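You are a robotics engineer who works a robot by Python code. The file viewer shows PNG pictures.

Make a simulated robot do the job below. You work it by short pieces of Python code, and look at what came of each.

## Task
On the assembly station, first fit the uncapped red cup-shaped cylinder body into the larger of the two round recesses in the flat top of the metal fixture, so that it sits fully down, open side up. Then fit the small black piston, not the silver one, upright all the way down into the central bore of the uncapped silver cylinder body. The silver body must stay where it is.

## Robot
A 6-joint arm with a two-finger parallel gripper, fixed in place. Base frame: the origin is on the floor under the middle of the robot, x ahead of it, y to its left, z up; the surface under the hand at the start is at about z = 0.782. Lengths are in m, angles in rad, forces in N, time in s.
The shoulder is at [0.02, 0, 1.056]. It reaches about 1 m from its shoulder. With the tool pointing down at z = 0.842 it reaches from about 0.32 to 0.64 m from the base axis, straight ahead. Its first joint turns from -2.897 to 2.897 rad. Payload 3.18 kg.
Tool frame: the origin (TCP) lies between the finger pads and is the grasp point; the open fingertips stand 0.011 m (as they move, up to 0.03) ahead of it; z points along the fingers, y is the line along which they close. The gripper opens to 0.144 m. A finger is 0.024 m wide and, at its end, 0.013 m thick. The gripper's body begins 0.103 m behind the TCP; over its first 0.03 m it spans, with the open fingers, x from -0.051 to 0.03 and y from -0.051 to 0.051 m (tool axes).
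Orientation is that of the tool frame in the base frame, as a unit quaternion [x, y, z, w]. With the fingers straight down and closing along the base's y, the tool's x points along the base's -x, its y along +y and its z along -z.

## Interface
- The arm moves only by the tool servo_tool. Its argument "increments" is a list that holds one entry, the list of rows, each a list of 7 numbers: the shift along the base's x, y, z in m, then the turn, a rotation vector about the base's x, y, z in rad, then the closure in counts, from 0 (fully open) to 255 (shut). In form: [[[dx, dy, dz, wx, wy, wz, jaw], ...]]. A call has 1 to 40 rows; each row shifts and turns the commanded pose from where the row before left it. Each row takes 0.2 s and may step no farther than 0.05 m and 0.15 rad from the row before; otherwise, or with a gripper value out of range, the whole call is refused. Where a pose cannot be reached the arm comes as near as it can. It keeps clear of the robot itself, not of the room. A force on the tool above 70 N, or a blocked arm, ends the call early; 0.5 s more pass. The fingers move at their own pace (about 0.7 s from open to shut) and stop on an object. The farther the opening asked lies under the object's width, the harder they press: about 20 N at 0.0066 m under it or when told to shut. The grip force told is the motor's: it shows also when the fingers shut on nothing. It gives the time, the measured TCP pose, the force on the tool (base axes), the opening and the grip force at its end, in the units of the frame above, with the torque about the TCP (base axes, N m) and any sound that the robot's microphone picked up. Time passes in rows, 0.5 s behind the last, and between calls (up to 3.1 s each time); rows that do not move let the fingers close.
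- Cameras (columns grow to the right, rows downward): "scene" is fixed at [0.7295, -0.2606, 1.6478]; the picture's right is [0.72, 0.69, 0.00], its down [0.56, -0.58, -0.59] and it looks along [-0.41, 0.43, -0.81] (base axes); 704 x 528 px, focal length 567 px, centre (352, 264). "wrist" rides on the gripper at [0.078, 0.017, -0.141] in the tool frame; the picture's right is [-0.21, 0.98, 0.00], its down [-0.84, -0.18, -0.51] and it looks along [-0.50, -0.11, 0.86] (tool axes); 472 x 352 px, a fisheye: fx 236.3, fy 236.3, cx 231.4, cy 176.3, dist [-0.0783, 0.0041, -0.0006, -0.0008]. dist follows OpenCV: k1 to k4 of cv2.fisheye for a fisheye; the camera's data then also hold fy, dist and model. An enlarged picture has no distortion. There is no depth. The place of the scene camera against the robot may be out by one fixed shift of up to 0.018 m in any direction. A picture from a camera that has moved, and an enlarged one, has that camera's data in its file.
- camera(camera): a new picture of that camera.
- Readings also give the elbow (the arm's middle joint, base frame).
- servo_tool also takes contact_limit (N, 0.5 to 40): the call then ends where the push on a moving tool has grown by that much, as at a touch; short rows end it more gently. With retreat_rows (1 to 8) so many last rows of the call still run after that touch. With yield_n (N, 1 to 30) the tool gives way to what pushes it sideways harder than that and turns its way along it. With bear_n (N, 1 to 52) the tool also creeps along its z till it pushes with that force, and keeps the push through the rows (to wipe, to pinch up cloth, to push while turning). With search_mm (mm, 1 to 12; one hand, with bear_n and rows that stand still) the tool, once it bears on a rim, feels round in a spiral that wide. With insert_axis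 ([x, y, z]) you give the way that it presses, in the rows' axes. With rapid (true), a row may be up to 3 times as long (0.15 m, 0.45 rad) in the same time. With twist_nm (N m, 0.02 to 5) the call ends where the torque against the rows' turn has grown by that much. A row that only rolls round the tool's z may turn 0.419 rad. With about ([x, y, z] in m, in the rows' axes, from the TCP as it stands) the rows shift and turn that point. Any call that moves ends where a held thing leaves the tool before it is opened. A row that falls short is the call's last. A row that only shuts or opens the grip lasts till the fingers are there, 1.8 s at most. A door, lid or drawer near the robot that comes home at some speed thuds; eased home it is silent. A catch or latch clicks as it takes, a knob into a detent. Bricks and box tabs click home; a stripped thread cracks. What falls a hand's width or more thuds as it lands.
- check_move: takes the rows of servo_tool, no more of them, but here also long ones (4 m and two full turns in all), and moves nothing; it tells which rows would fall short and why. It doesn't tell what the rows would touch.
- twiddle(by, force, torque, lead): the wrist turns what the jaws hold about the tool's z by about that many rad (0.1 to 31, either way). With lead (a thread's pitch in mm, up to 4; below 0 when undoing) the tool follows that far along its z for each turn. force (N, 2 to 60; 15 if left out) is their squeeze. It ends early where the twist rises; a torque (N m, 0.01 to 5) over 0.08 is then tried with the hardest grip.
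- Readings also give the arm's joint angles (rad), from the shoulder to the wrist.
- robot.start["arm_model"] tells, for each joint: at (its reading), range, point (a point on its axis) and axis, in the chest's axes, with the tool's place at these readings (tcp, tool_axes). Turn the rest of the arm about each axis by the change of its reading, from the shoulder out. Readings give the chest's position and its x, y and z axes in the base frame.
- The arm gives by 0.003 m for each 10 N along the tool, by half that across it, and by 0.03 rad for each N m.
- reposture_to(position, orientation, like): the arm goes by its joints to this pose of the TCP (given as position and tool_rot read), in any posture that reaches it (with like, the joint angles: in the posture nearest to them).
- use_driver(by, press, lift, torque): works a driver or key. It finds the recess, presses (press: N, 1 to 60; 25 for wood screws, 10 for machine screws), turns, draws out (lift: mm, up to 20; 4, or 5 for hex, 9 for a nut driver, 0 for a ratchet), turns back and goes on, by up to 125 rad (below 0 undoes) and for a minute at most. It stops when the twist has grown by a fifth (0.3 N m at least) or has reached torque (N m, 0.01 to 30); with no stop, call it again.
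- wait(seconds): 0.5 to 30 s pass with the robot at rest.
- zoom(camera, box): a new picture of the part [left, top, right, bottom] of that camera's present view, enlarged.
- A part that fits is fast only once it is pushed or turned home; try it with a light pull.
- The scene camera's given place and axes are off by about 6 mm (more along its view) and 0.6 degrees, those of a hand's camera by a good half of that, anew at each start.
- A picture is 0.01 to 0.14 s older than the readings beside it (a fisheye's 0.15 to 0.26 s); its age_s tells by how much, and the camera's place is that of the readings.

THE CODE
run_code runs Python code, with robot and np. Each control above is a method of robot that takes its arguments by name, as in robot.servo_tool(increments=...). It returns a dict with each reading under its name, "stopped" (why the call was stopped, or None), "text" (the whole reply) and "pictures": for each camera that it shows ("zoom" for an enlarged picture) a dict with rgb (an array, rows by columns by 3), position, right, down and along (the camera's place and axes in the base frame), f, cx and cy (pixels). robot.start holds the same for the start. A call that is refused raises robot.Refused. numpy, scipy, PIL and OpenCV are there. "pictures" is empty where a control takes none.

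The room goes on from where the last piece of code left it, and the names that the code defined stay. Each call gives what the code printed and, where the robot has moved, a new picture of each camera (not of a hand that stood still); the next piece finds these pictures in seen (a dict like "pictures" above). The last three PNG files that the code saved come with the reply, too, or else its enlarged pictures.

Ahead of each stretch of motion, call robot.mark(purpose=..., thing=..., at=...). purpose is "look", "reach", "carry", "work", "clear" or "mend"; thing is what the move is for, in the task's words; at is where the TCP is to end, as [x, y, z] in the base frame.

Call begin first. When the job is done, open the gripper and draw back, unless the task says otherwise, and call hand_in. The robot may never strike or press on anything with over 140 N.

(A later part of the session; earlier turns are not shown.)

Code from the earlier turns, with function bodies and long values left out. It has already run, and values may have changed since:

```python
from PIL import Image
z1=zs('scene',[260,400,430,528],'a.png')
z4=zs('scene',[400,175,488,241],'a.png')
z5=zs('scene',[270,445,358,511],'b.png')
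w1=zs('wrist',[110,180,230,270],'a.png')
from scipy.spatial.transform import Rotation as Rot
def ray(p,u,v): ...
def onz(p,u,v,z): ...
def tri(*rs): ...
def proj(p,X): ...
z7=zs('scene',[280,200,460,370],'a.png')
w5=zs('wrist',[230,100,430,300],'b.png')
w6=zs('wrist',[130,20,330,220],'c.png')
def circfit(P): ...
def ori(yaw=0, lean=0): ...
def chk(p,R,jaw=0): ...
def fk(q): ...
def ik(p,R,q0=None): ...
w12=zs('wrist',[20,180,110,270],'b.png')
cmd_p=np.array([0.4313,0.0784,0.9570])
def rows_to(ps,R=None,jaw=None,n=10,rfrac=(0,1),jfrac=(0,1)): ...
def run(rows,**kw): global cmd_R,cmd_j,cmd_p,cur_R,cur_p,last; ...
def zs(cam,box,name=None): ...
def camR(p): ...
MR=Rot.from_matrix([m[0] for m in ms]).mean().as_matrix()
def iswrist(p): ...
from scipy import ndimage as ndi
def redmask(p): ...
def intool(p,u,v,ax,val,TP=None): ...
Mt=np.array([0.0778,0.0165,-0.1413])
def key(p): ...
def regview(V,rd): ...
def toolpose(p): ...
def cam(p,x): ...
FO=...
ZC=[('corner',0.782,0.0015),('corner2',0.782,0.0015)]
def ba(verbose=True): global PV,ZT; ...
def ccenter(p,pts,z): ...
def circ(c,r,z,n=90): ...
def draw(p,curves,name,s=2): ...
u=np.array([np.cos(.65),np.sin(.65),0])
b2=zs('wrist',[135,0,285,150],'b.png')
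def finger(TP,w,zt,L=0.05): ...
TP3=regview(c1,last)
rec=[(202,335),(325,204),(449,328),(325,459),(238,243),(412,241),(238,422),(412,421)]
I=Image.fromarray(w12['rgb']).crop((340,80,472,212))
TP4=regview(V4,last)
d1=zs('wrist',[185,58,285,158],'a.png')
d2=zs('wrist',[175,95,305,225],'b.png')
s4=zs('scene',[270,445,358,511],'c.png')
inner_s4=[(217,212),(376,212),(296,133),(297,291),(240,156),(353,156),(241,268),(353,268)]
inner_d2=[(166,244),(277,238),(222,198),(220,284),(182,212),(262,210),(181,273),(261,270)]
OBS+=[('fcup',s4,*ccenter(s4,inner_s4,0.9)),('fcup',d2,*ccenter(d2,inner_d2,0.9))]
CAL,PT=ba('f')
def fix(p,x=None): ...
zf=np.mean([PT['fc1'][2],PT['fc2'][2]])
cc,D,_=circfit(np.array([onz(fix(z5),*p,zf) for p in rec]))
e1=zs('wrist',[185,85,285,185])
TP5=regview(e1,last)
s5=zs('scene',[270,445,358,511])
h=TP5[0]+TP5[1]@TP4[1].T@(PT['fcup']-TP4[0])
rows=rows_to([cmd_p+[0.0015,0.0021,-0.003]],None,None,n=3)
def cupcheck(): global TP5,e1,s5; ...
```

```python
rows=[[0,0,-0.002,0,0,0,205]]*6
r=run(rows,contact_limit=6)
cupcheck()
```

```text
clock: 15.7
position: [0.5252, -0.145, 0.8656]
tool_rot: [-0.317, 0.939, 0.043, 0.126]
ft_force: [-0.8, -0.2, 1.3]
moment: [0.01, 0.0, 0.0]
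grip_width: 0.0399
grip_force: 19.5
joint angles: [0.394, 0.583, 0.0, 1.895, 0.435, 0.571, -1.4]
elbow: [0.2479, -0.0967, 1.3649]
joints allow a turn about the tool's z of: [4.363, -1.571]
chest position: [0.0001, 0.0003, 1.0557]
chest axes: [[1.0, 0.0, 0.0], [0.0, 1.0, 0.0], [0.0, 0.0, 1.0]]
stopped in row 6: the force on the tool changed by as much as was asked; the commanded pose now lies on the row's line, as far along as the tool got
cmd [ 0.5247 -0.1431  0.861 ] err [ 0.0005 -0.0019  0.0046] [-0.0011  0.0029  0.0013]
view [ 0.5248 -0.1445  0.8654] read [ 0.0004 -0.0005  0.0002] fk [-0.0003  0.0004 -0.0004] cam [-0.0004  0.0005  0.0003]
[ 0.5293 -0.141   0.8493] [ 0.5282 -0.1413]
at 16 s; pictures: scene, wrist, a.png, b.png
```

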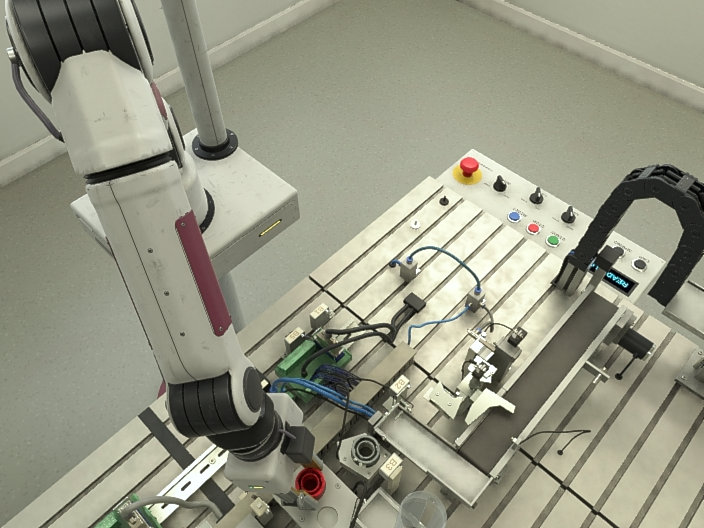

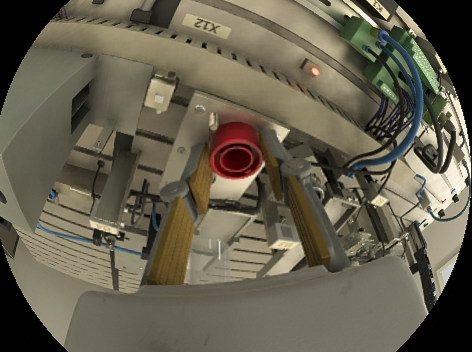

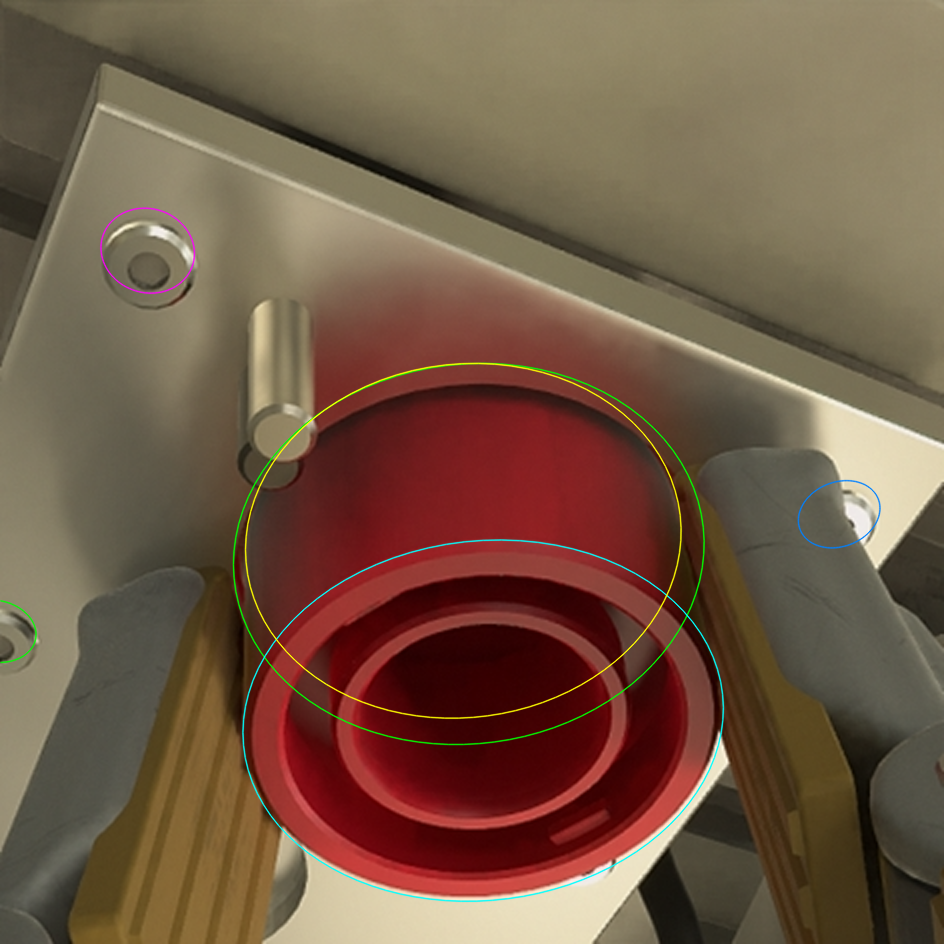

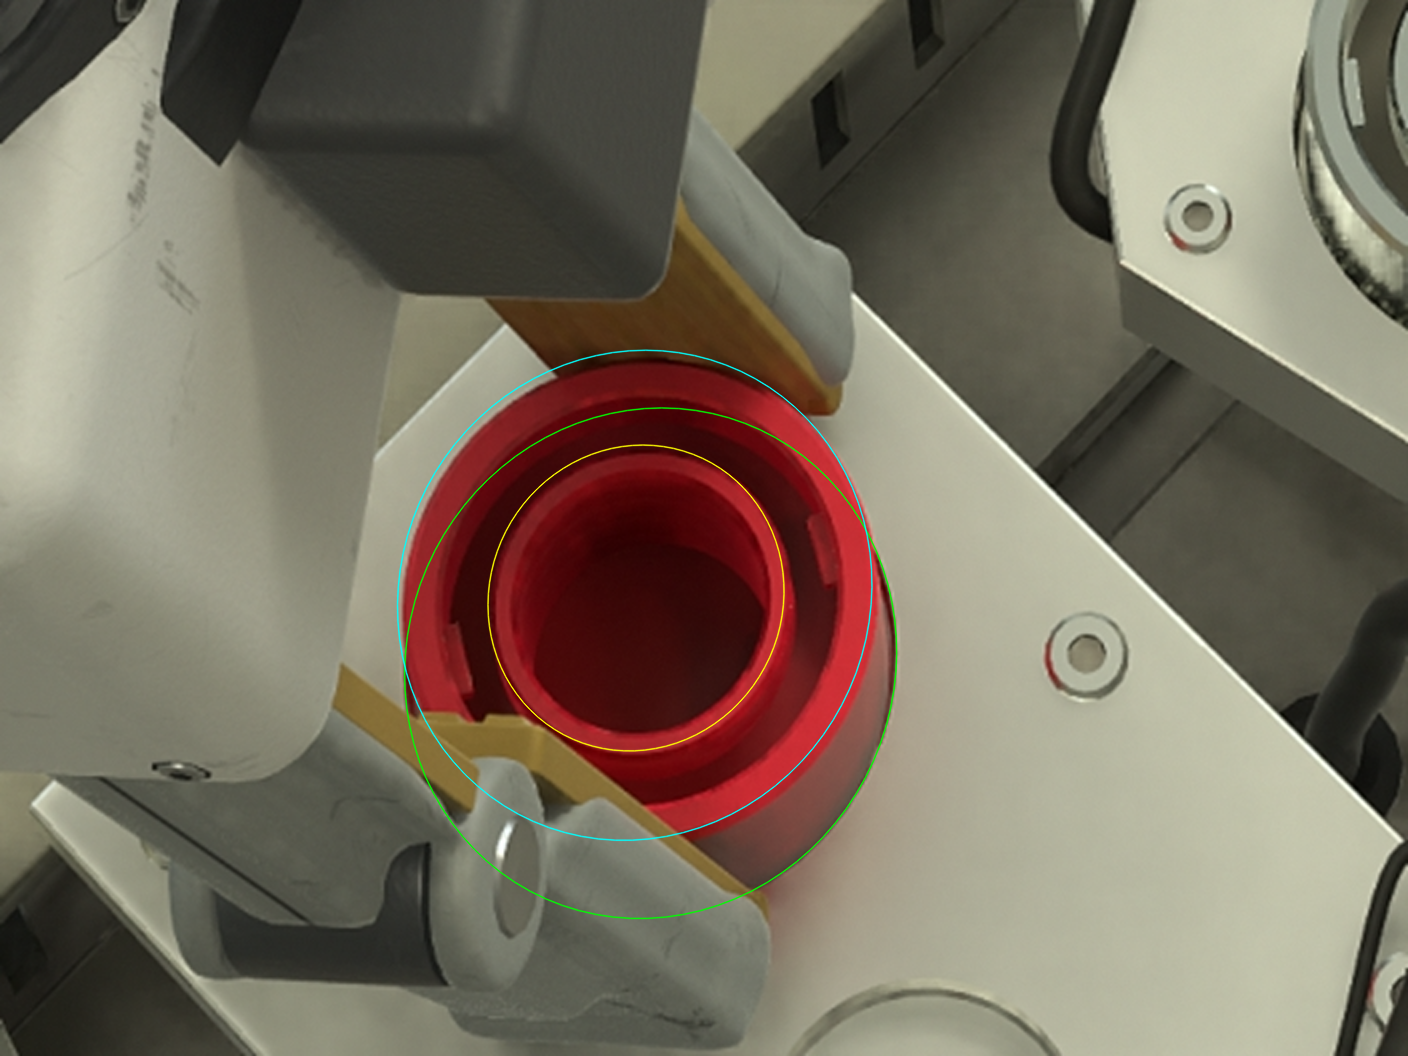

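```python
print('hose',tri(ray(fix(z7),600,172),ray(fix(w5),282,55)),'blk cable',tri(ray(fix(z7),200,462),ray(fix(w6),110,283)))
cmd_p=np.array([0.5247,-0.1431,0.8653])
robot.mark(purpose='clear',thing='red cylinder body',at=[0.522,-0.143,0.905])
r=run([[0,0,0,0,0,0,158]])
if r['grip_width']>0.05:
    Rv=ori(0.65,0)
    rows=rows_to([cmd_p+[-0.002,0,0.038]],None,None,n=4)
    r=run(rows)
    f1=zs('wrist',[185,58,285,158],'a.png');TP6=regview(f1,last);f2=zs('wrist',[262,115,322,175],'b.png')
    robot.mark(purpose='reach',thing='black piston',at=[0.311,0.441,0.825])
    rows=rows_to([[0.51,-0.11,0.935],[0.43,0.11,0.96],[0.335,0.375,0.925],[0.311,0.441,0.868]],Rv,200,n=20,jfrac=(0.1,0.8))
    print(robot.check_move(increments=[rows])['text'])
    r=run(rows)
```

```text
hose (array([0.4373, 0.2787, 0.8733]), [array([-0.0001,  0.0006,  0.0005]), array([ 0.0001, -0.0006, -0.0005])]) blk cable (array([0.4059, 0.0043, 0.872 ]), [array([ 0.0012,  0.001 , -0.0001]), array([-0.0012, -0.001 ,  0.0001])])
clock: 16.5
position: [0.5251, -0.145, 0.8656]
tool_rot: [-0.315, 0.94, 0.043, 0.125]
ft_force: [0.6, -0.3, -0.6]
mean force: [-0.22, 0.34, 0.39]
moment: [0.03, 0.01, 0.01]
grip_width: 0.0552
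grip_force: 0.1
joint angles: [0.394, 0.583, 0.0, 1.895, 0.433, 0.571, -1.4]
elbow: [0.2479, -0.0967, 1.3649]
joints allow a turn about the tool's z of: [4.363, -1.571]
chest position: [0.0001, 0.0003, 1.0557]
chest axes: [[1.0, 0.0, 0.0], [0.0, 1.0, 0.0], [0.0, 0.0, 1.0]]
cmd [ 0.5247 -0.1431  0.8653] err [ 0.0004 -0.0019  0.0003] [-0.0013  0.0052 -0.003 ]
clock: 17.8
position: [0.5225, -0.1424, 0.9025]
tool_rot: [-0.315, 0.94, 0.043, 0.125]
ft_force: [0.0, -0.6, -0.2]
moment: [0.02, -0.01, -0.02]
grip_width: 0.0552
grip_force: 0.0
joint angles: [0.393, 0.513, 0.0, 1.88, 0.386, 0.649, -1.339]
elbow: [0.2259, -0.0874, 1.3823]
joints allow a turn about the tool's z of: [4.363, -1.571]
chest position: [0.0001, 0.0003, 1.0557]
chest axes: [[1.0, 0.0, 0.0], [0.0, 1.0, 0.0], [0.0, 0.0, 1.0]]
cmd [ 0.5227 -0.1431  0.9033] err [-0.0002  0.0007 -0.0008] [-0.0013  0.0052 -0.003 ]
view [ 0.5223 -0.1424  0.9026] read [ 0.0002  0.     -0.0001] fk [ 0.0001 -0.0003 -0.    ] cam [-0.0008  0.0005  0.0004]
every row is in reach
clock: 22.3
position: [0.3097, 0.4421, 0.8711]
tool_rot: [-0.319, 0.948, 0.0, -0.001]
ft_force: [-0.2, -0.7, 0.0]
moment: [0.0, 0.01, -0.02]
grip_width: 0.0322
grip_force: 0.0
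joint angles: [-0.99, 0.639, 0.0, 1.724, 0.002, 0.78, 0.339]
elbow: [0.1644, 0.2215, 1.3484]
joints allow a turn about the tool's z of: [2.618, -3.316]
chest position: [0.0001, 0.0003, 1.0557]
chest axes: [[1.0, 0.0, 0.0], [0.0, 1.0, 0.0], [0.0, 0.0, 1.0]]
cmd [0.311 0.441 0.868] err [-0.0013  0.0011  0.0031] [-0.0006  0.0019 -0.0008]
at 22 s; pictures: scene, wrist, a.png, b.png
```

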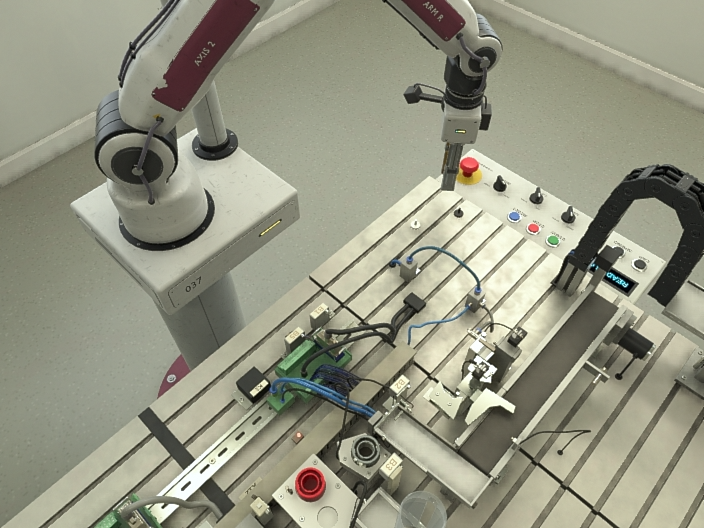

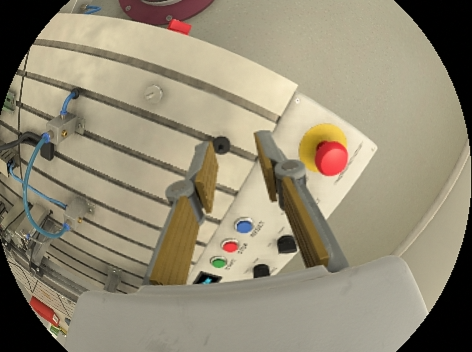

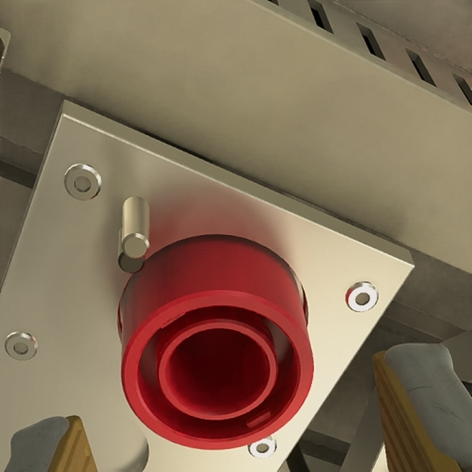

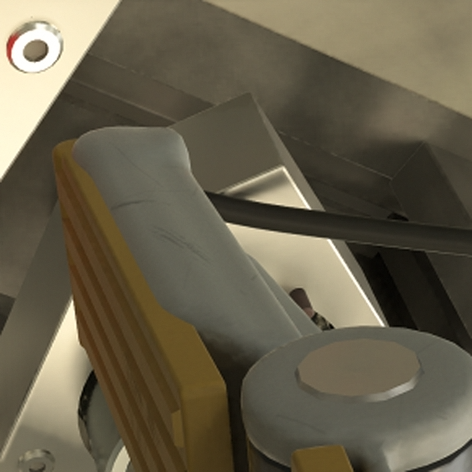

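```python
V7=seen['wrist'];TP7=regview(V7,last)
g1=zs('wrist',[190,110,280,200],'a.png');g2=zs('wrist',[135,70,315,170],'b.png');s7=zs('scene',[400,170,488,236],'c.png')
g3=zs('wrist',[195,118,249,172])
s8=zs('scene',[270,445,358,511]);s9=zs('scene',[325,420,413,486])
```

```text
view [0.3096 0.4421 0.8705] read [0.0001 0.     0.0006] fk [ 0.0001  0.0001 -0.0005] cam [-0.0006 -0.0003 -0.0007]
at 23 s; pictures: a.png, b.png, c.png
```

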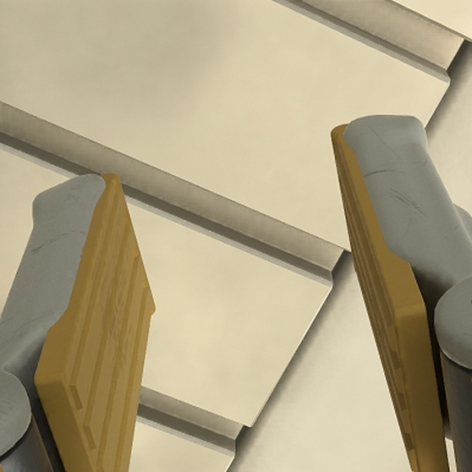

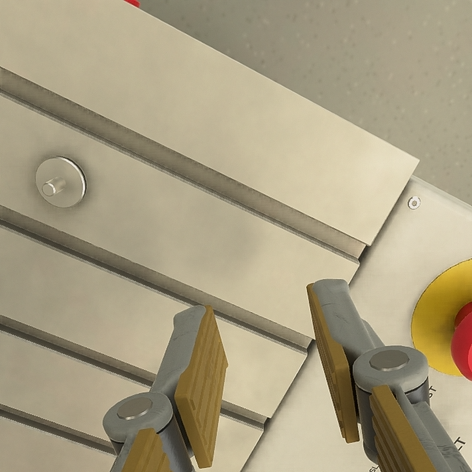

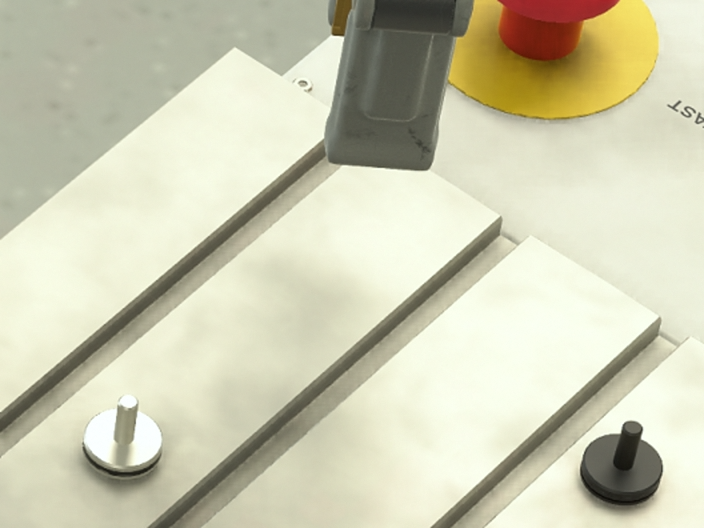

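```python
def blk(p):
    a=p['rgb'].astype(float).mean(2);m=a<110;l,n=ndi.label(m)
    c=np.array(a.shape)/2;best=min([i for i in range(1,n+1) if (l==i).sum()>1500],key=lambda i:np.linalg.norm(np.array(ndi.center_of_mass(l==i))-c))
    return np.array(ndi.center_of_mass(l==best))[::-1],(l==best).sum()
t1=zs('scene',[434,195,522,261]);print(blk(t1))
r=robot.wait(seconds=0.5);print(r['text']);last=r
t2=zs('scene',[434,195,522,261],'a.png');print(blk(t2))
```

```text
(array([349.0159, 269.    ]), np.int64(5104))
clock: 23.1
position: [0.3097, 0.4419, 0.871]
tool_rot: [-0.319, 0.948, 0.001, -0.001]
ft_force: [-0.1, -0.3, 0.3]
mean force: [0.41, -0.07, -0.12]
moment: [0.01, -0.01, 0.02]
grip_width: 0.0322
grip_force: 0.1
joint angles: [-0.99, 0.639, 0.0, 1.726, 0.003, 0.778, 0.337]
elbow: [0.1644, 0.2215, 1.3484]
chest position: [0.0001, 0.0003, 1.0557]
chest axes: [[1.0, 0.0, 0.0], [0.0, 1.0, 0.0], [0.0, 0.0, 1.0]]
(array([350.2852, 269.9401]), np.int64(5112))
at 23 s; pictures: scene, wrist, a.png
```

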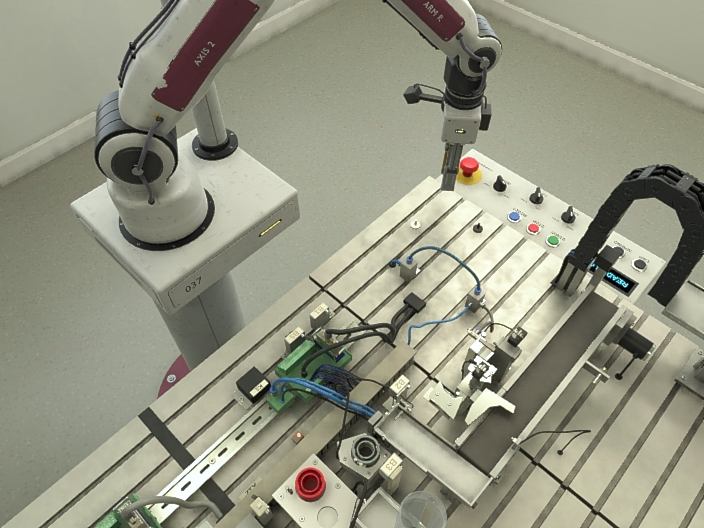

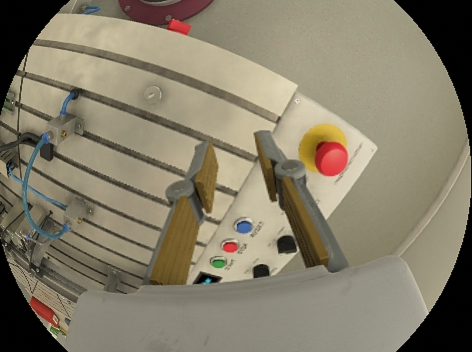

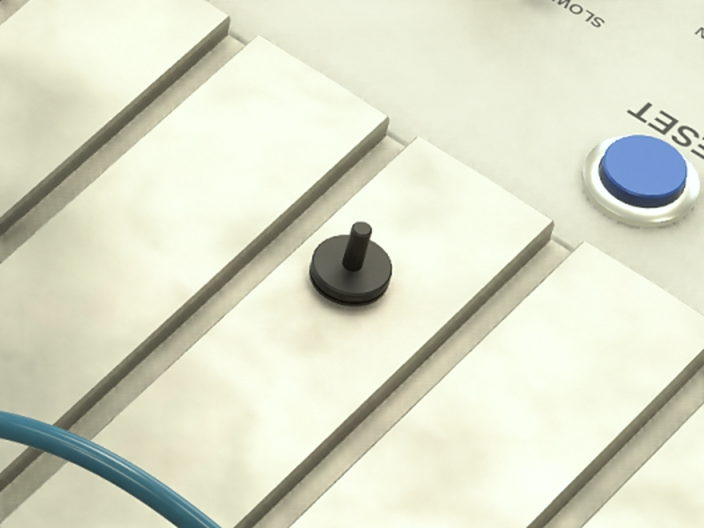

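```python
OBS+=[('corner',g2,419.5,159.5),('corner2',g2,371,246),('sil_tip',g2,47.5,189),('pc3',z4,377,98),('pc3',g1,451,83),('pc4',z4,502,176),('pc4',g1,344,249),('pc5',z4,532,196),('pc5',g1,333,286),('pc6',z4,661,277),('pc6',g1,244,426),('corner2',g1,465,38),('pscrew',z4,302,43),('pscrew',g2,414,203)]
ZC+=[('pc4',0.782,0.0015)]
FO+=[(g1,116,174,1,-1,0.0322,'32'),(g1,155.5,308,-1,-1,0.0322,'32'),(g1,330.5,128,1,1,0.0322,'32')]
OBS=[o for o in OBS if not(o[0]=='arm_corner' and o[1] is b2)]
OBS+=[('fs1',f1,82.5,184),('fs2',f1,362.5,298),('fs3',f1,20,348),('fs4',f1,262,448),('fs4',z5,543,326.5),('fc1',f1,62,113),('fc2',f1,414.5,266),('fpin1',f1,135,247)]
CAL,PT=ba(('p','c','sil','blk','f'))
t3=zs('scene',[434,195,522,261]);print(blk(t3))
zt_=np.mean([PT[k][2] for k in('pc3','pc4','pc5','pc6')])
for zd in [zt_+0.004,zt_+0.005]:
    P=onz(fix(t3),351,264,zd);print(P,[proj(fix(t3),[P[0],P[1],zt_+h]) for h in(0.017,0.018,0.019,0.02)])
print(zt_)
I=Image.fromarray(t3['rgb']).crop((290,205,410,325));I=I.point(lambda v:int(255*(v/255)**0.55));I.resize((840,840),Image.BICUBIC).save('a.png')
```

```text
Traceback (most recent call last):
  File "code33", line 7, in <module>
    CAL,PT=ba(('p','c','sil','blk','f'))
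           ~~^^^^^^^^^^^^^^^^^^^^^^^^^^^
  File "code18", line 46, in ba
    s=least_squares(f,np.r_[np.zeros(12),0.012,0,np.full(nz-2,0.02),np.zeros(6*nv),X0.ravel()],x_scale=0.001)
  File "code18", line 36, in f
    cs=[cam(pic[k],x) for k in uk]
        ~~~^^^^^^^^^^
  File "code18", line 15, in cam
    t,T=VIEW[key(p)];return t+T@(Mt+x[0:3]),T@MR@Rot.from_rotvec(x[3:6]).as_matrix()
        ~~~~^^^^^^^^
KeyError: (np.float64(0.2373), np.float64(0.4078), np.float64(1.0113))
at 23 s; pictures: none, as the robot has not moved
```

```python
TP7=regview(g1,last)
CAL,PT=ba(('p','c','sil','blk','f'))
t3=zs('scene',[434,195,522,261]);print(blk(t3))
zt_=np.mean([PT[k][2] for k in('pc3','pc4','pc5','pc6')])
for zd in [zt_+0.004,zt_+0.005]:
    P=onz(fix(t3),351,264,zd);print(P,[proj(fix(t3),[P[0],P[1],zt_+h]) for h in(0.017,0.018,0.019,0.02)])
print(zt_)
I=Image.fromarray(t3['rgb']).crop((290,205,410,325));I=I.point(lambda v:int(255*(v/255)**0.55));I.resize((840,840),Image.BICUBIC).save('a.png')
```

```text
view [0.3095 0.4419 0.8703] read [0.0002 0.     0.0007] fk [-0.0001  0.     -0.0008] cam [-0.0005 -0.0001 -0.0004]
cal [-0.003  -0.0032  0.0035 -0.0027 -0.0068  0.0056 -0.0062  0.009  -0.0066 -0.0006 -0.0084  0.0053  0.0119  0.0003  0.0291  0.0284  0.01  ] ['32', '65', 'open']
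sd  [0.0005 0.0005 0.0009 0.0022 0.0023 0.0014 0.0027 0.0018 0.0017 0.0021 0.003  0.0025 0.0001 0.0002 0.0011 0.001  0.0008]
finger res [0.4 0.6 1.  0.6 0.6 0.3 0.1 1.1 0.5 0.4 0.3 0.7 0.6]
blk_tip [0.3118 0.4393 0.8007] [0.0021 0.0038 0.0045] [0.  0.1]
chute_c [ 0.5391 -0.0238  0.8453] [0.0006 0.0004 0.0011] [0. 0.]
corner [0.2419 0.479  0.7815] [0.0007 0.0009 0.0011] [0.3 0.4 0.2]
corner2 [0.2802 0.4779 0.7818] [0.0006 0.0007 0.001 ] [0.9 0.  3.3 2. ]
fc1 [ 0.4986 -0.1857  0.8326] [0.0006 0.0004 0.0013] [0.1 0.2 0.3 0.2]
fc2 [ 0.4987 -0.1072  0.8323] [0.0006 0.0005 0.0012] [0.1 1.  0.9]
fcup [ 0.5283 -0.1408  0.9017] [0.0006 0.0005 0.0011] [0.8 0.7]
fhole [ 0.5282 -0.1411  0.8274] [0.0006 0.0005 0.0012] [0. 0.]
fpin1 [ 0.5102 -0.1665  0.8485] [0.0006 0.0004 0.0012] [0.1 0.5 0.4]
fpin2 [ 0.5155 -0.1653  0.8445] [0.0006 0.0005 0.0013] [0.3 0.3]
fs1 [ 0.5092 -0.178   0.8339] [0.0006 0.0004 0.0012] [0.4 0.2 0.7 0.2]
fs2 [ 0.5092 -0.1141  0.8339] [0.0006 0.0005 0.0012] [0.2 0.6 0.5]
fs3 [ 0.5502 -0.1781  0.8339] [0.0007 0.0005 0.0013] [0.2 0.8 0.7]
fs4 [ 0.5553 -0.1152  0.8339] [0.0006 0.0005 0.0011] [0. 0.]
pc3 [0.2893 0.4798 0.7805] [0.0006 0.0007 0.0012] [0.8 0.4]
pc4 [0.33   0.4775 0.7818] [0.0006 0.0007 0.0009] [1.4 0.7]
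pc5 [0.3393 0.4797 0.7801] [0.0007 0.0007 0.001 ] [0.7 0.4]
pc6 [0.3801 0.4778 0.7814] [0.0007 0.0007 0.001 ] [0.6 0.4]
plate_c [0.6179 0.0541 0.871 ] [0.0005 0.0004 0.001 ] [0.6 0.1 0.3 0.7]
plate_tip1 [0.5681 0.0875 0.8707] [0.0005 0.0004 0.001 ] [0.4 0.8 1.1 0.4]
plate_tip2 [0.6074 0.0903 0.8709] [0.0005 0.0004 0.001 ] [0.3 0.5 0.3 0.1]
pscrew [0.2574 0.49   0.7711] [0.0007 0.001  0.0015] [0.5 0.5]
sil_tip [0.3095 0.3515 0.8   ] [0.0006 0.0006 0.001 ] [0.3 0.4 0.2]
(array([350.3061, 269.9123]), np.int64(5107))
[0.4032 0.4295 0.785 ] [array([[360.0538, 229.5752]]), array([[360.7574, 226.8999]]), array([[361.462 , 224.2208]]), array([[362.1677, 221.5376]])]
[0.4036 0.4287 0.786 ] [array([[359.3611, 232.2091]]), array([[360.0645, 229.5345]]), array([[360.7689, 226.8561]]), array([[361.4744, 224.1737]])]
0.7809729456235097
at 23 s; pictures: a.png
```

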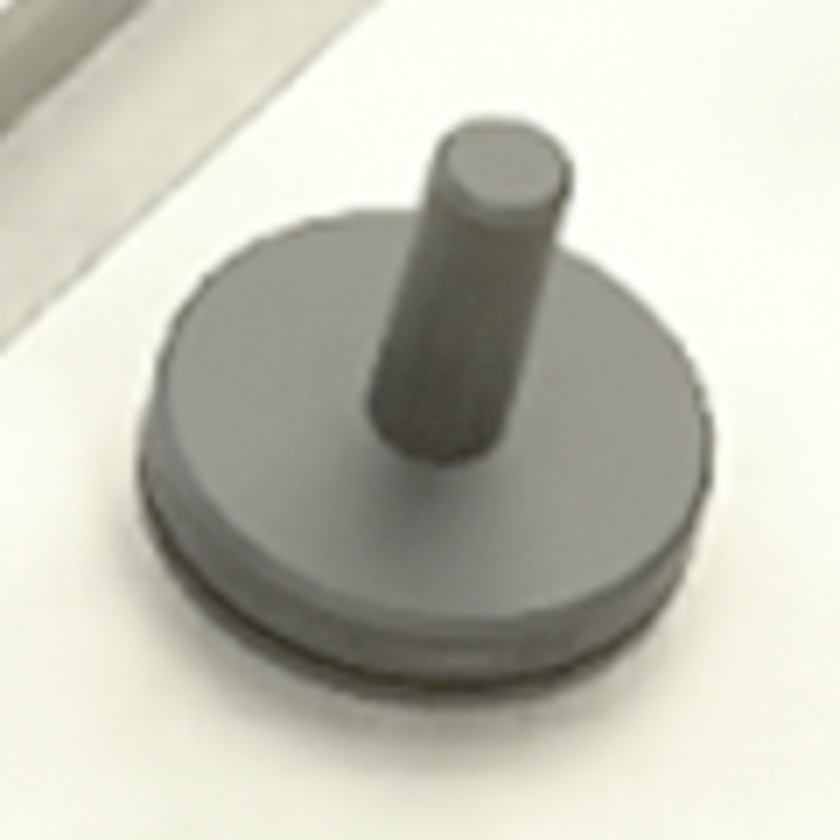

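```python
robot.mark(purpose='reach',thing='black piston',at=[0.4037,0.4295,0.824])
rows=rows_to([[0.375,0.433,0.862],[0.4037,0.4295,0.843]],Rv,None,n=8)
print(robot.check_move(increments=[rows])['text'])
r=run(rows)
h1=zs('wrist',[190,110,280,200],'a.png');TP8=regview(h1,last);t4=zs('scene',[434,195,522,261],'b.png')
```

```text
every row is in reach
clock: 25.2
position: [0.4018, 0.429, 0.8424]
tool_rot: [-0.319, 0.948, 0.001, -0.001]
ft_force: [0.4, 0.2, 0.4]
moment: [0.0, 0.03, -0.01]
grip_width: 0.0322
grip_force: 0.0
joint angles: [-0.843, 0.775, 0.0, 1.545, 0.003, 0.822, 0.19]
elbow: [0.2231, 0.2261, 1.3091]
joints allow a turn about the tool's z of: [2.793, -3.142]
chest position: [0.0001, 0.0003, 1.0557]
chest axes: [[1.0, 0.0, 0.0], [0.0, 1.0, 0.0], [0.0, 0.0, 1.0]]
cmd [0.4037 0.4295 0.843 ] err [-0.0019 -0.0005 -0.0006] [ 0.0013  0.0025 -0.0008]
view [0.4021 0.4293 0.8429] read [-0.0003 -0.0003 -0.0005] fk [ 0.      0.0005 -0.    ] cam [ 0.0008 -0.0002  0.0017]
at 25 s; pictures: scene, wrist, a.png, b.png
```

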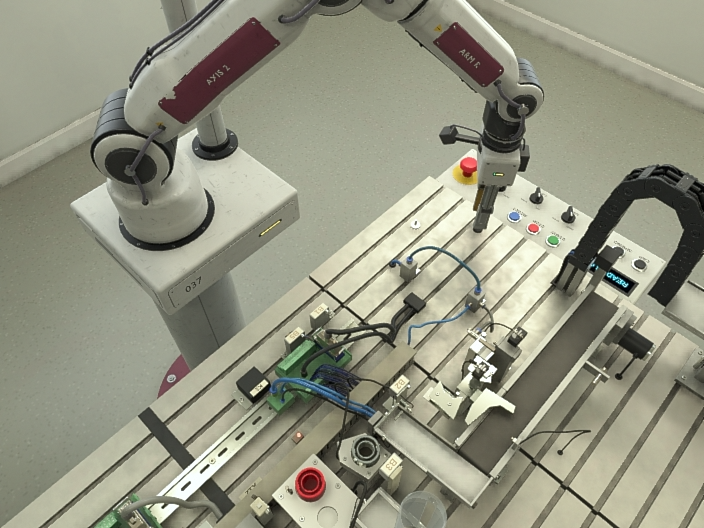

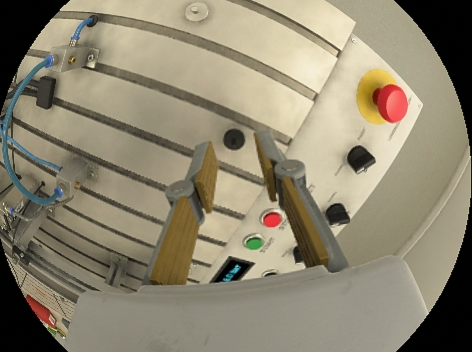

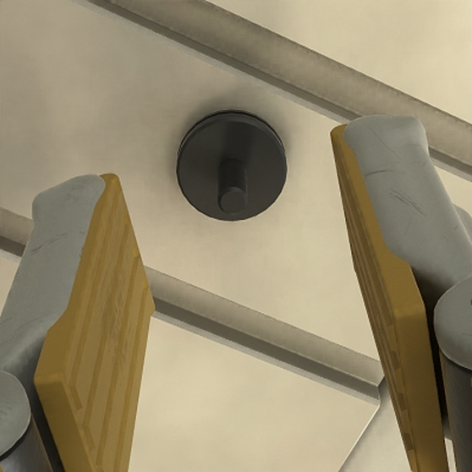

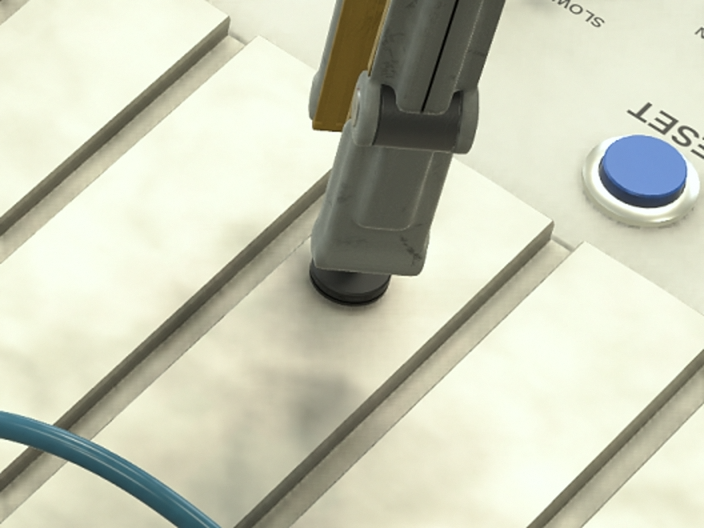

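```python
h2=zs('wrist',[214,119,254,159])
def gam(p,name,box=None,s=2,g=0.55):
    I=Image.fromarray(p['rgb']);I=I.crop(box) if box else I;I=I.point(lambda v:int(255*(v/255)**g));I.resize((I.width*s,I.height*s),Image.BICUBIC).save(name)
gam(h2,'a.png')
gam(s9,'b.png',(190,100,470,400),4,0.7)
gam(w1,'c.png',(170,110,320,260),7,0.6)
```

```text
at 25 s; pictures: a.png, b.png, c.png
```

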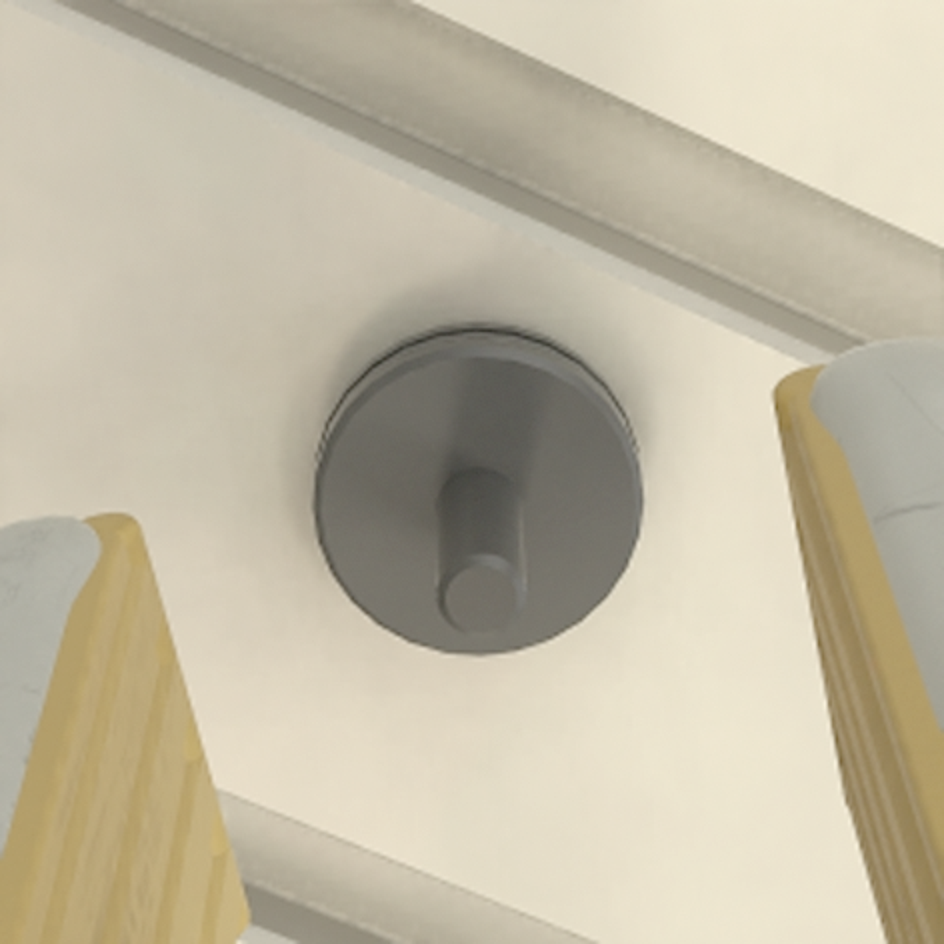

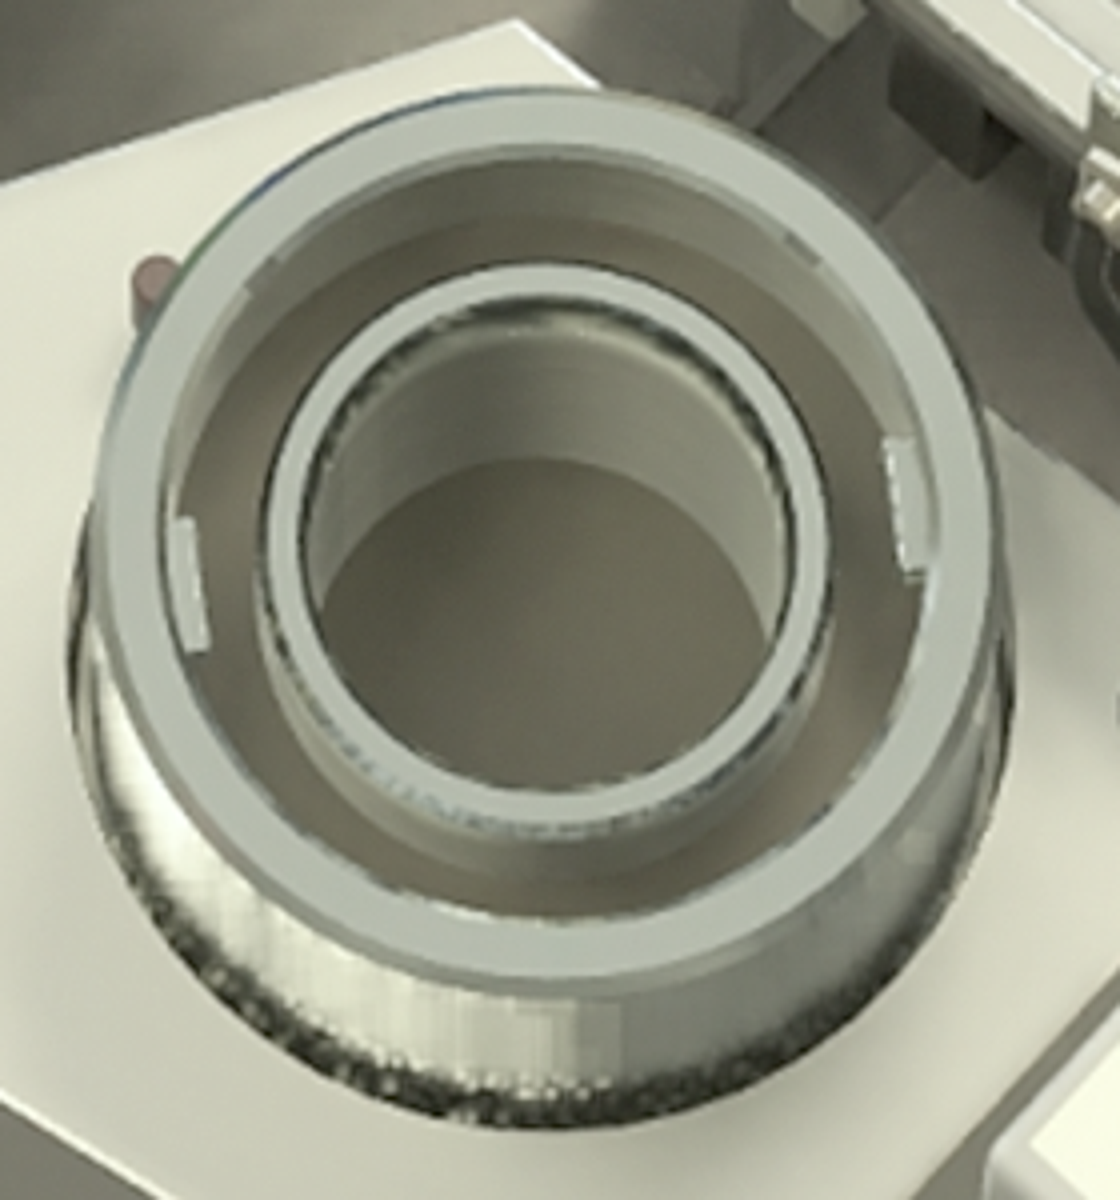

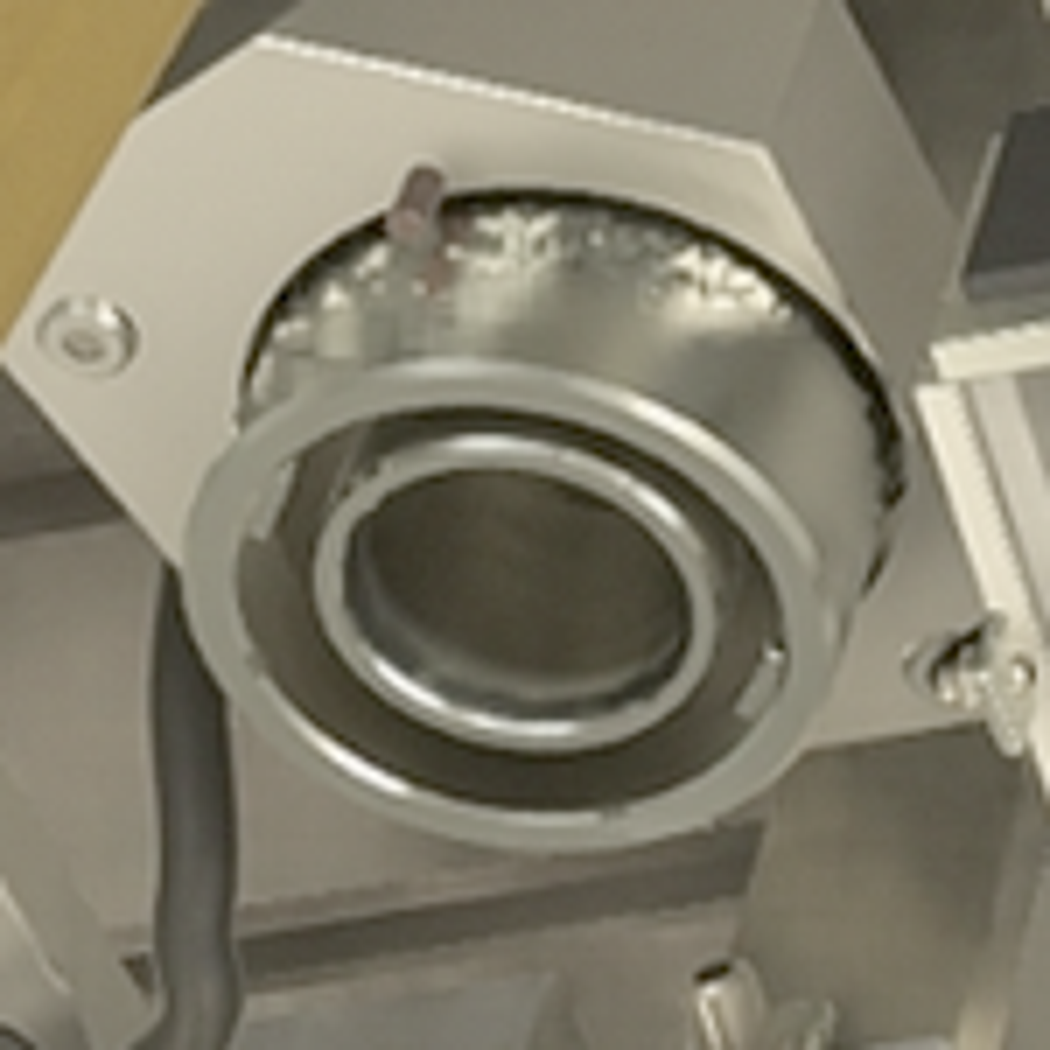

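```python
S=lambda L:[(190+u/4,100+v/4) for u,v in L];W=lambda L:[(170+u/7,110+v/7) for u,v in L]
bore_s=S([(298,545),(799,545),(550,293),(548,797),(372,367),(726,368),(371,722),(725,723)])
out_s=S([(106,535),(989,535),(550,92),(548,978),(236,222),(861,222),(236,847),(859,847)])
floor_s=S([(322,612),(400,510),(545,457),(690,512),(768,632)])
bore_w=W([(342,575),(490,467),(693,615),(545,720),(390,492),(630,520),(400,672),(650,695)])
out_w=W([(182,570),(470,360),(840,635),(560,853),(280,405),(730,460),(290,755),(750,805)])
OBS+=[('p_tip',h2,241,600/2),('p_tip',t3,290+504/7,205+165/7),('p_disc',h2,479/2,504/2),('p_disc',t3,290+436/7,205+415/7),
('s_bore',s9,*ccenter(s9,bore_s,0.846)),('s_bore',w1,*ccenter(w1,bore_w,0.846)),('s_out',s9,*ccenter(s9,out_s,0.846)),('s_out',w1,*ccenter(w1,out_w,0.846)),
('s_pin',s9,*S([(156,279)])[0]),('s_pin',w1,*W([(411,225)])[0]),('s_hc',s9,*S([(517,18)])[0]),('s_hc',w1,*W([(766,145)])[0]),('pc8',t3,553,222),('pc8',h1,377,385)]
CAL,PT=ba(('p_','s_','pc','h'))
zb=PT['s_bore'][2]
print('bore',circfit(np.array([onz(fix(s9),*p,zb) for p in bore_s])),circfit(np.array([onz(fix(w1),*p,zb) for p in bore_w])))
for dz in [0.016,0.018,0.02,0.022]: print('floor',dz,circfit(np.array([onz(fix(s9),*p,zb-dz) for p in floor_s])))
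print('disc',np.linalg.norm(onz(fix(h2),313/2,250,PT['p_disc'][2])-onz(fix(h2),644/2,250,PT['p_disc'][2])))
def tp(p):
    q=fix(p);R=np.c_[q['right'],q['down'],q['along']];T=R@(MR@Rot.from_rotvec(CAL[3:6]).as_matrix()).T
    return q['position']-T@(Mt+CAL[:3]),T
t,T=tp(h1);print(t,T.T@(PT['p_tip']-t),T.T@(PT['p_disc']-t))
draw(t4,finger((t,T),0.0328,ZT['32']),'a.png')
```

```text
cal [-0.0029 -0.0033  0.0037 -0.003  -0.0063  0.006  -0.0071  0.0079 -0.0069 -0.0004 -0.0068  0.0046  0.0119  0.0003  0.0292  0.0285  0.0102] ['32', '65', 'open']
sd  [0.0005 0.0005 0.0009 0.0022 0.0023 0.0013 0.0026 0.0016 0.0017 0.0021 0.0029 0.0024 0.0001 0.0002 0.0011 0.001  0.0008]
finger res [0.4 0.5 1.  0.7 0.6 0.3 0.1 1.1 0.5 0.4 0.3 0.7 0.6]
corner2 [0.2804 0.4782 0.7818] [0.0006 0.0006 0.001 ] [1.1 0.1 3.3 2. ]
hex [0.5978 0.0918 0.8642] [0.0005 0.0004 0.001 ] [0.5 0.1 0.4 0.6]
hscrew1 [ 0.536  -0.0815  0.8322] [0.0006 0.0005 0.001 ] [0.6 0.7 0.4]
p_disc [0.4042 0.4292 0.7862] [0.0005 0.0005 0.0011] [0.1 0.3]
p_tip [0.4044 0.4293 0.7998] [0.0005 0.0005 0.0011] [0.2 0.6]
pc3 [0.2895 0.4802 0.7805] [0.0006 0.0007 0.0012] [0.7 0.4]
pc4 [0.3302 0.4778 0.7819] [0.0006 0.0006 0.0009] [1.5 0.8]
pc5 [0.3396 0.4801 0.7802] [0.0007 0.0006 0.001 ] [0.6 0.3]
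pc6 [0.3804 0.4781 0.7815] [0.0007 0.0006 0.001 ] [0.8 0.4]
pc8 [0.4324 0.4735 0.7869] [0.0006 0.0007 0.0012] [0.3 0.2]
s_bore [ 0.552  -0.0551  0.8461] [0.0006 0.0005 0.0011] [0.2 0.2]
s_hc [ 0.5318 -0.035   0.8318] [0.0006 0.0005 0.0011] [0. 0.]
s_out [ 0.5519 -0.0551  0.8477] [0.0006 0.0005 0.0011] [0. 0.]
s_pin [ 0.5294 -0.0561  0.8368] [0.0006 0.0005 0.0011] [0.3 0.4]
bore (array([ 0.5521, -0.0551]), np.float64(0.022003159071802395), np.float64(5.3614090242762975e-05)) (array([ 0.5519, -0.0552]), np.float64(0.020941468654097146), np.float64(0.000249255438345586))
floor 0.016 (array([ 0.553 , -0.0561]), np.float64(0.020795466253139678), np.float64(7.06447892468671e-05))
floor 0.018 (array([ 0.5525, -0.0557]), np.float64(0.020846757841902184), np.float64(7.081903316302184e-05))
floor 0.02 (array([ 0.5521, -0.0552]), np.float64(0.020898049430699724), np.float64(7.099327707912206e-05))
floor 0.022 (array([ 0.5517, -0.0547]), np.float64(0.020949341019435328), np.float64(7.116752099530132e-05))
disc 0.01943938909995701
[0.4018 0.4289 0.8427] [-0.0024 -0.0014  0.0429] [-0.0022 -0.0014  0.0565]
at 25 s; pictures: a.png
```

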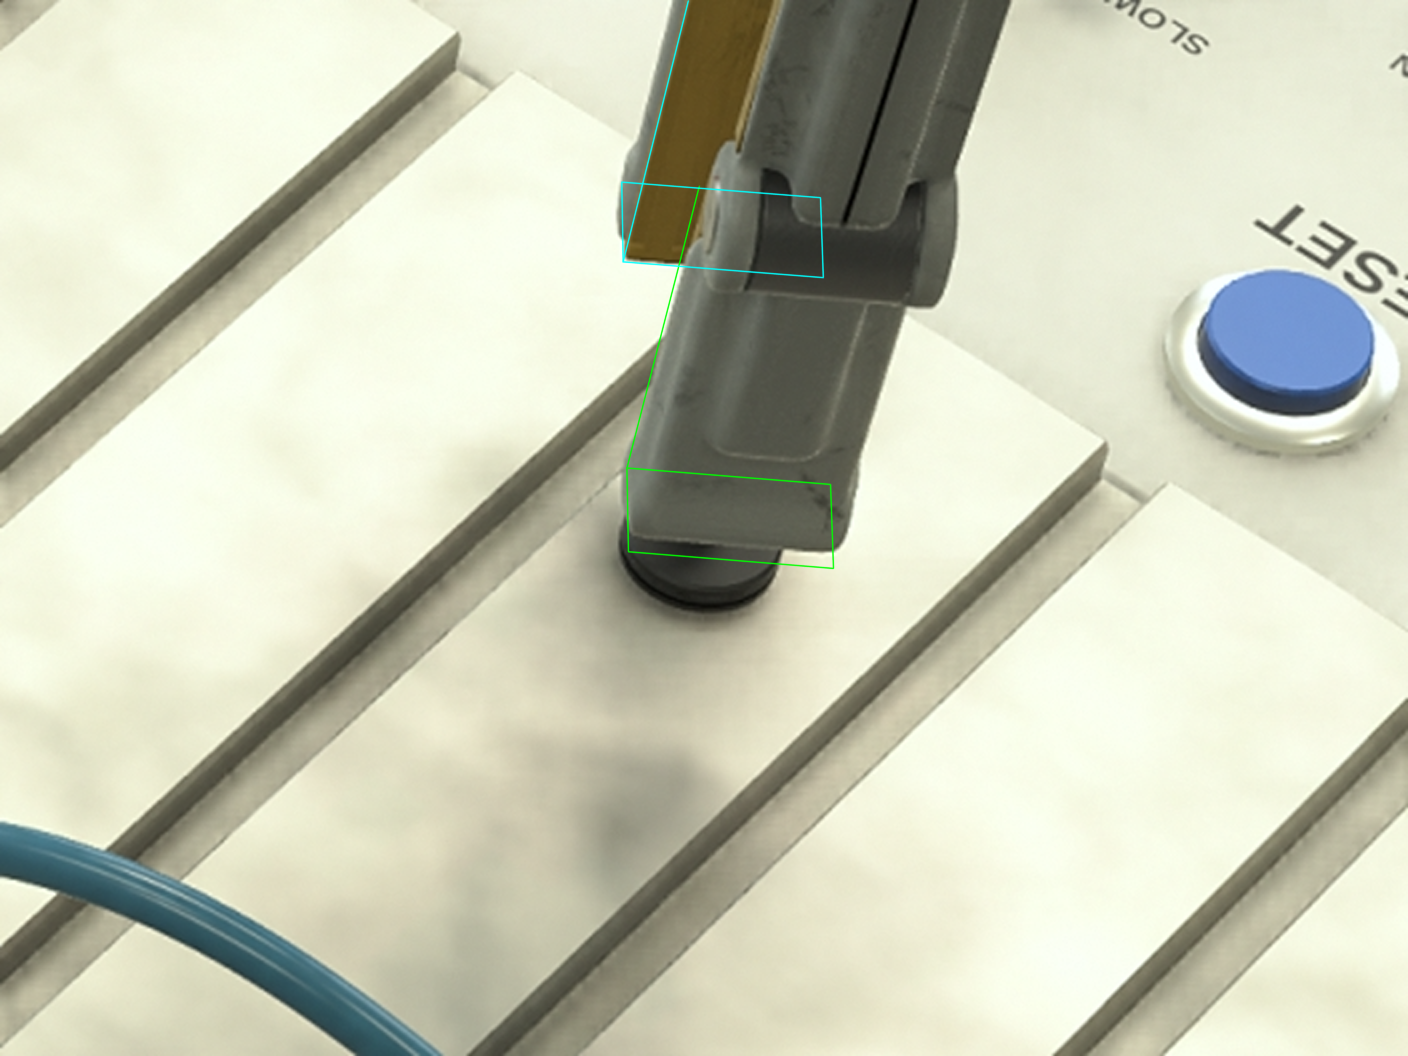

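```python
pis=(PT['p_tip']+PT['p_disc'])/2
Gp=np.array([pis[0],pis[1],0.8215])+0.0024*u
robot.mark(purpose='reach',thing='black piston',at=list(map(float,Gp)))
dlt=Gp-t;dlt[:2]=0.5*(dlt[:2]+(Gp-cmd_p)[:2])
rows=rows_to([cmd_p+dlt],None,226,n=5)
r=run(rows)
h3=zs('wrist',[205,125,265,185]);TP9=regview(h3,last);t5=zs('scene',[434,195,522,261])
def pcurves(c,ztop): return [circ(c,0.0025,ztop),circ(c,0.0098,ztop-0.0136),circ(c,0.0098,ztop-0.0182)]
draw(h3,finger(TP9,r['grip_width']+0.0006,0.0284)+pcurves(pis,0.7998),'a.png');draw(t5,finger(TP9,r['grip_width']+0.0006,0.0284)+pcurves(pis,0.7998),'b.png')
print(TP9[1].T@(PT['p_tip']-TP9[0]))
```

```text
clock: 26.6
position: [0.4058, 0.431, 0.8223]
tool_rot: [-0.319, 0.948, 0.001, -0.001]
ft_force: [-0.6, 0.2, -0.4]
moment: [0.01, 0.0, 0.01]
grip_width: 0.0178
grip_force: 0.0
joint angles: [-0.84, 0.817, 0.0, 1.534, 0.003, 0.794, 0.188]
elbow: [0.2258, 0.2351, 1.297]
joints allow a turn about the tool's z of: [2.793, -3.142]
chest position: [0.0001, 0.0003, 1.0557]
chest axes: [[1.0, 0.0, 0.0], [0.0, 1.0, 0.0], [0.0, 0.0, 1.0]]
cmd [0.4072 0.431  0.8218] err [-0.0014  0.      0.0005] [ 0.0013  0.0025 -0.0008]
view [0.4057 0.431  0.8221] read [0.0001 0.     0.0002] fk [-0.0002  0.0001 -0.0005] cam [ 0.0002 -0.0003  0.0007]
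[ 0.002  -0.0006  0.0223]
at 27 s; pictures: scene, wrist, a.png, b.png
```

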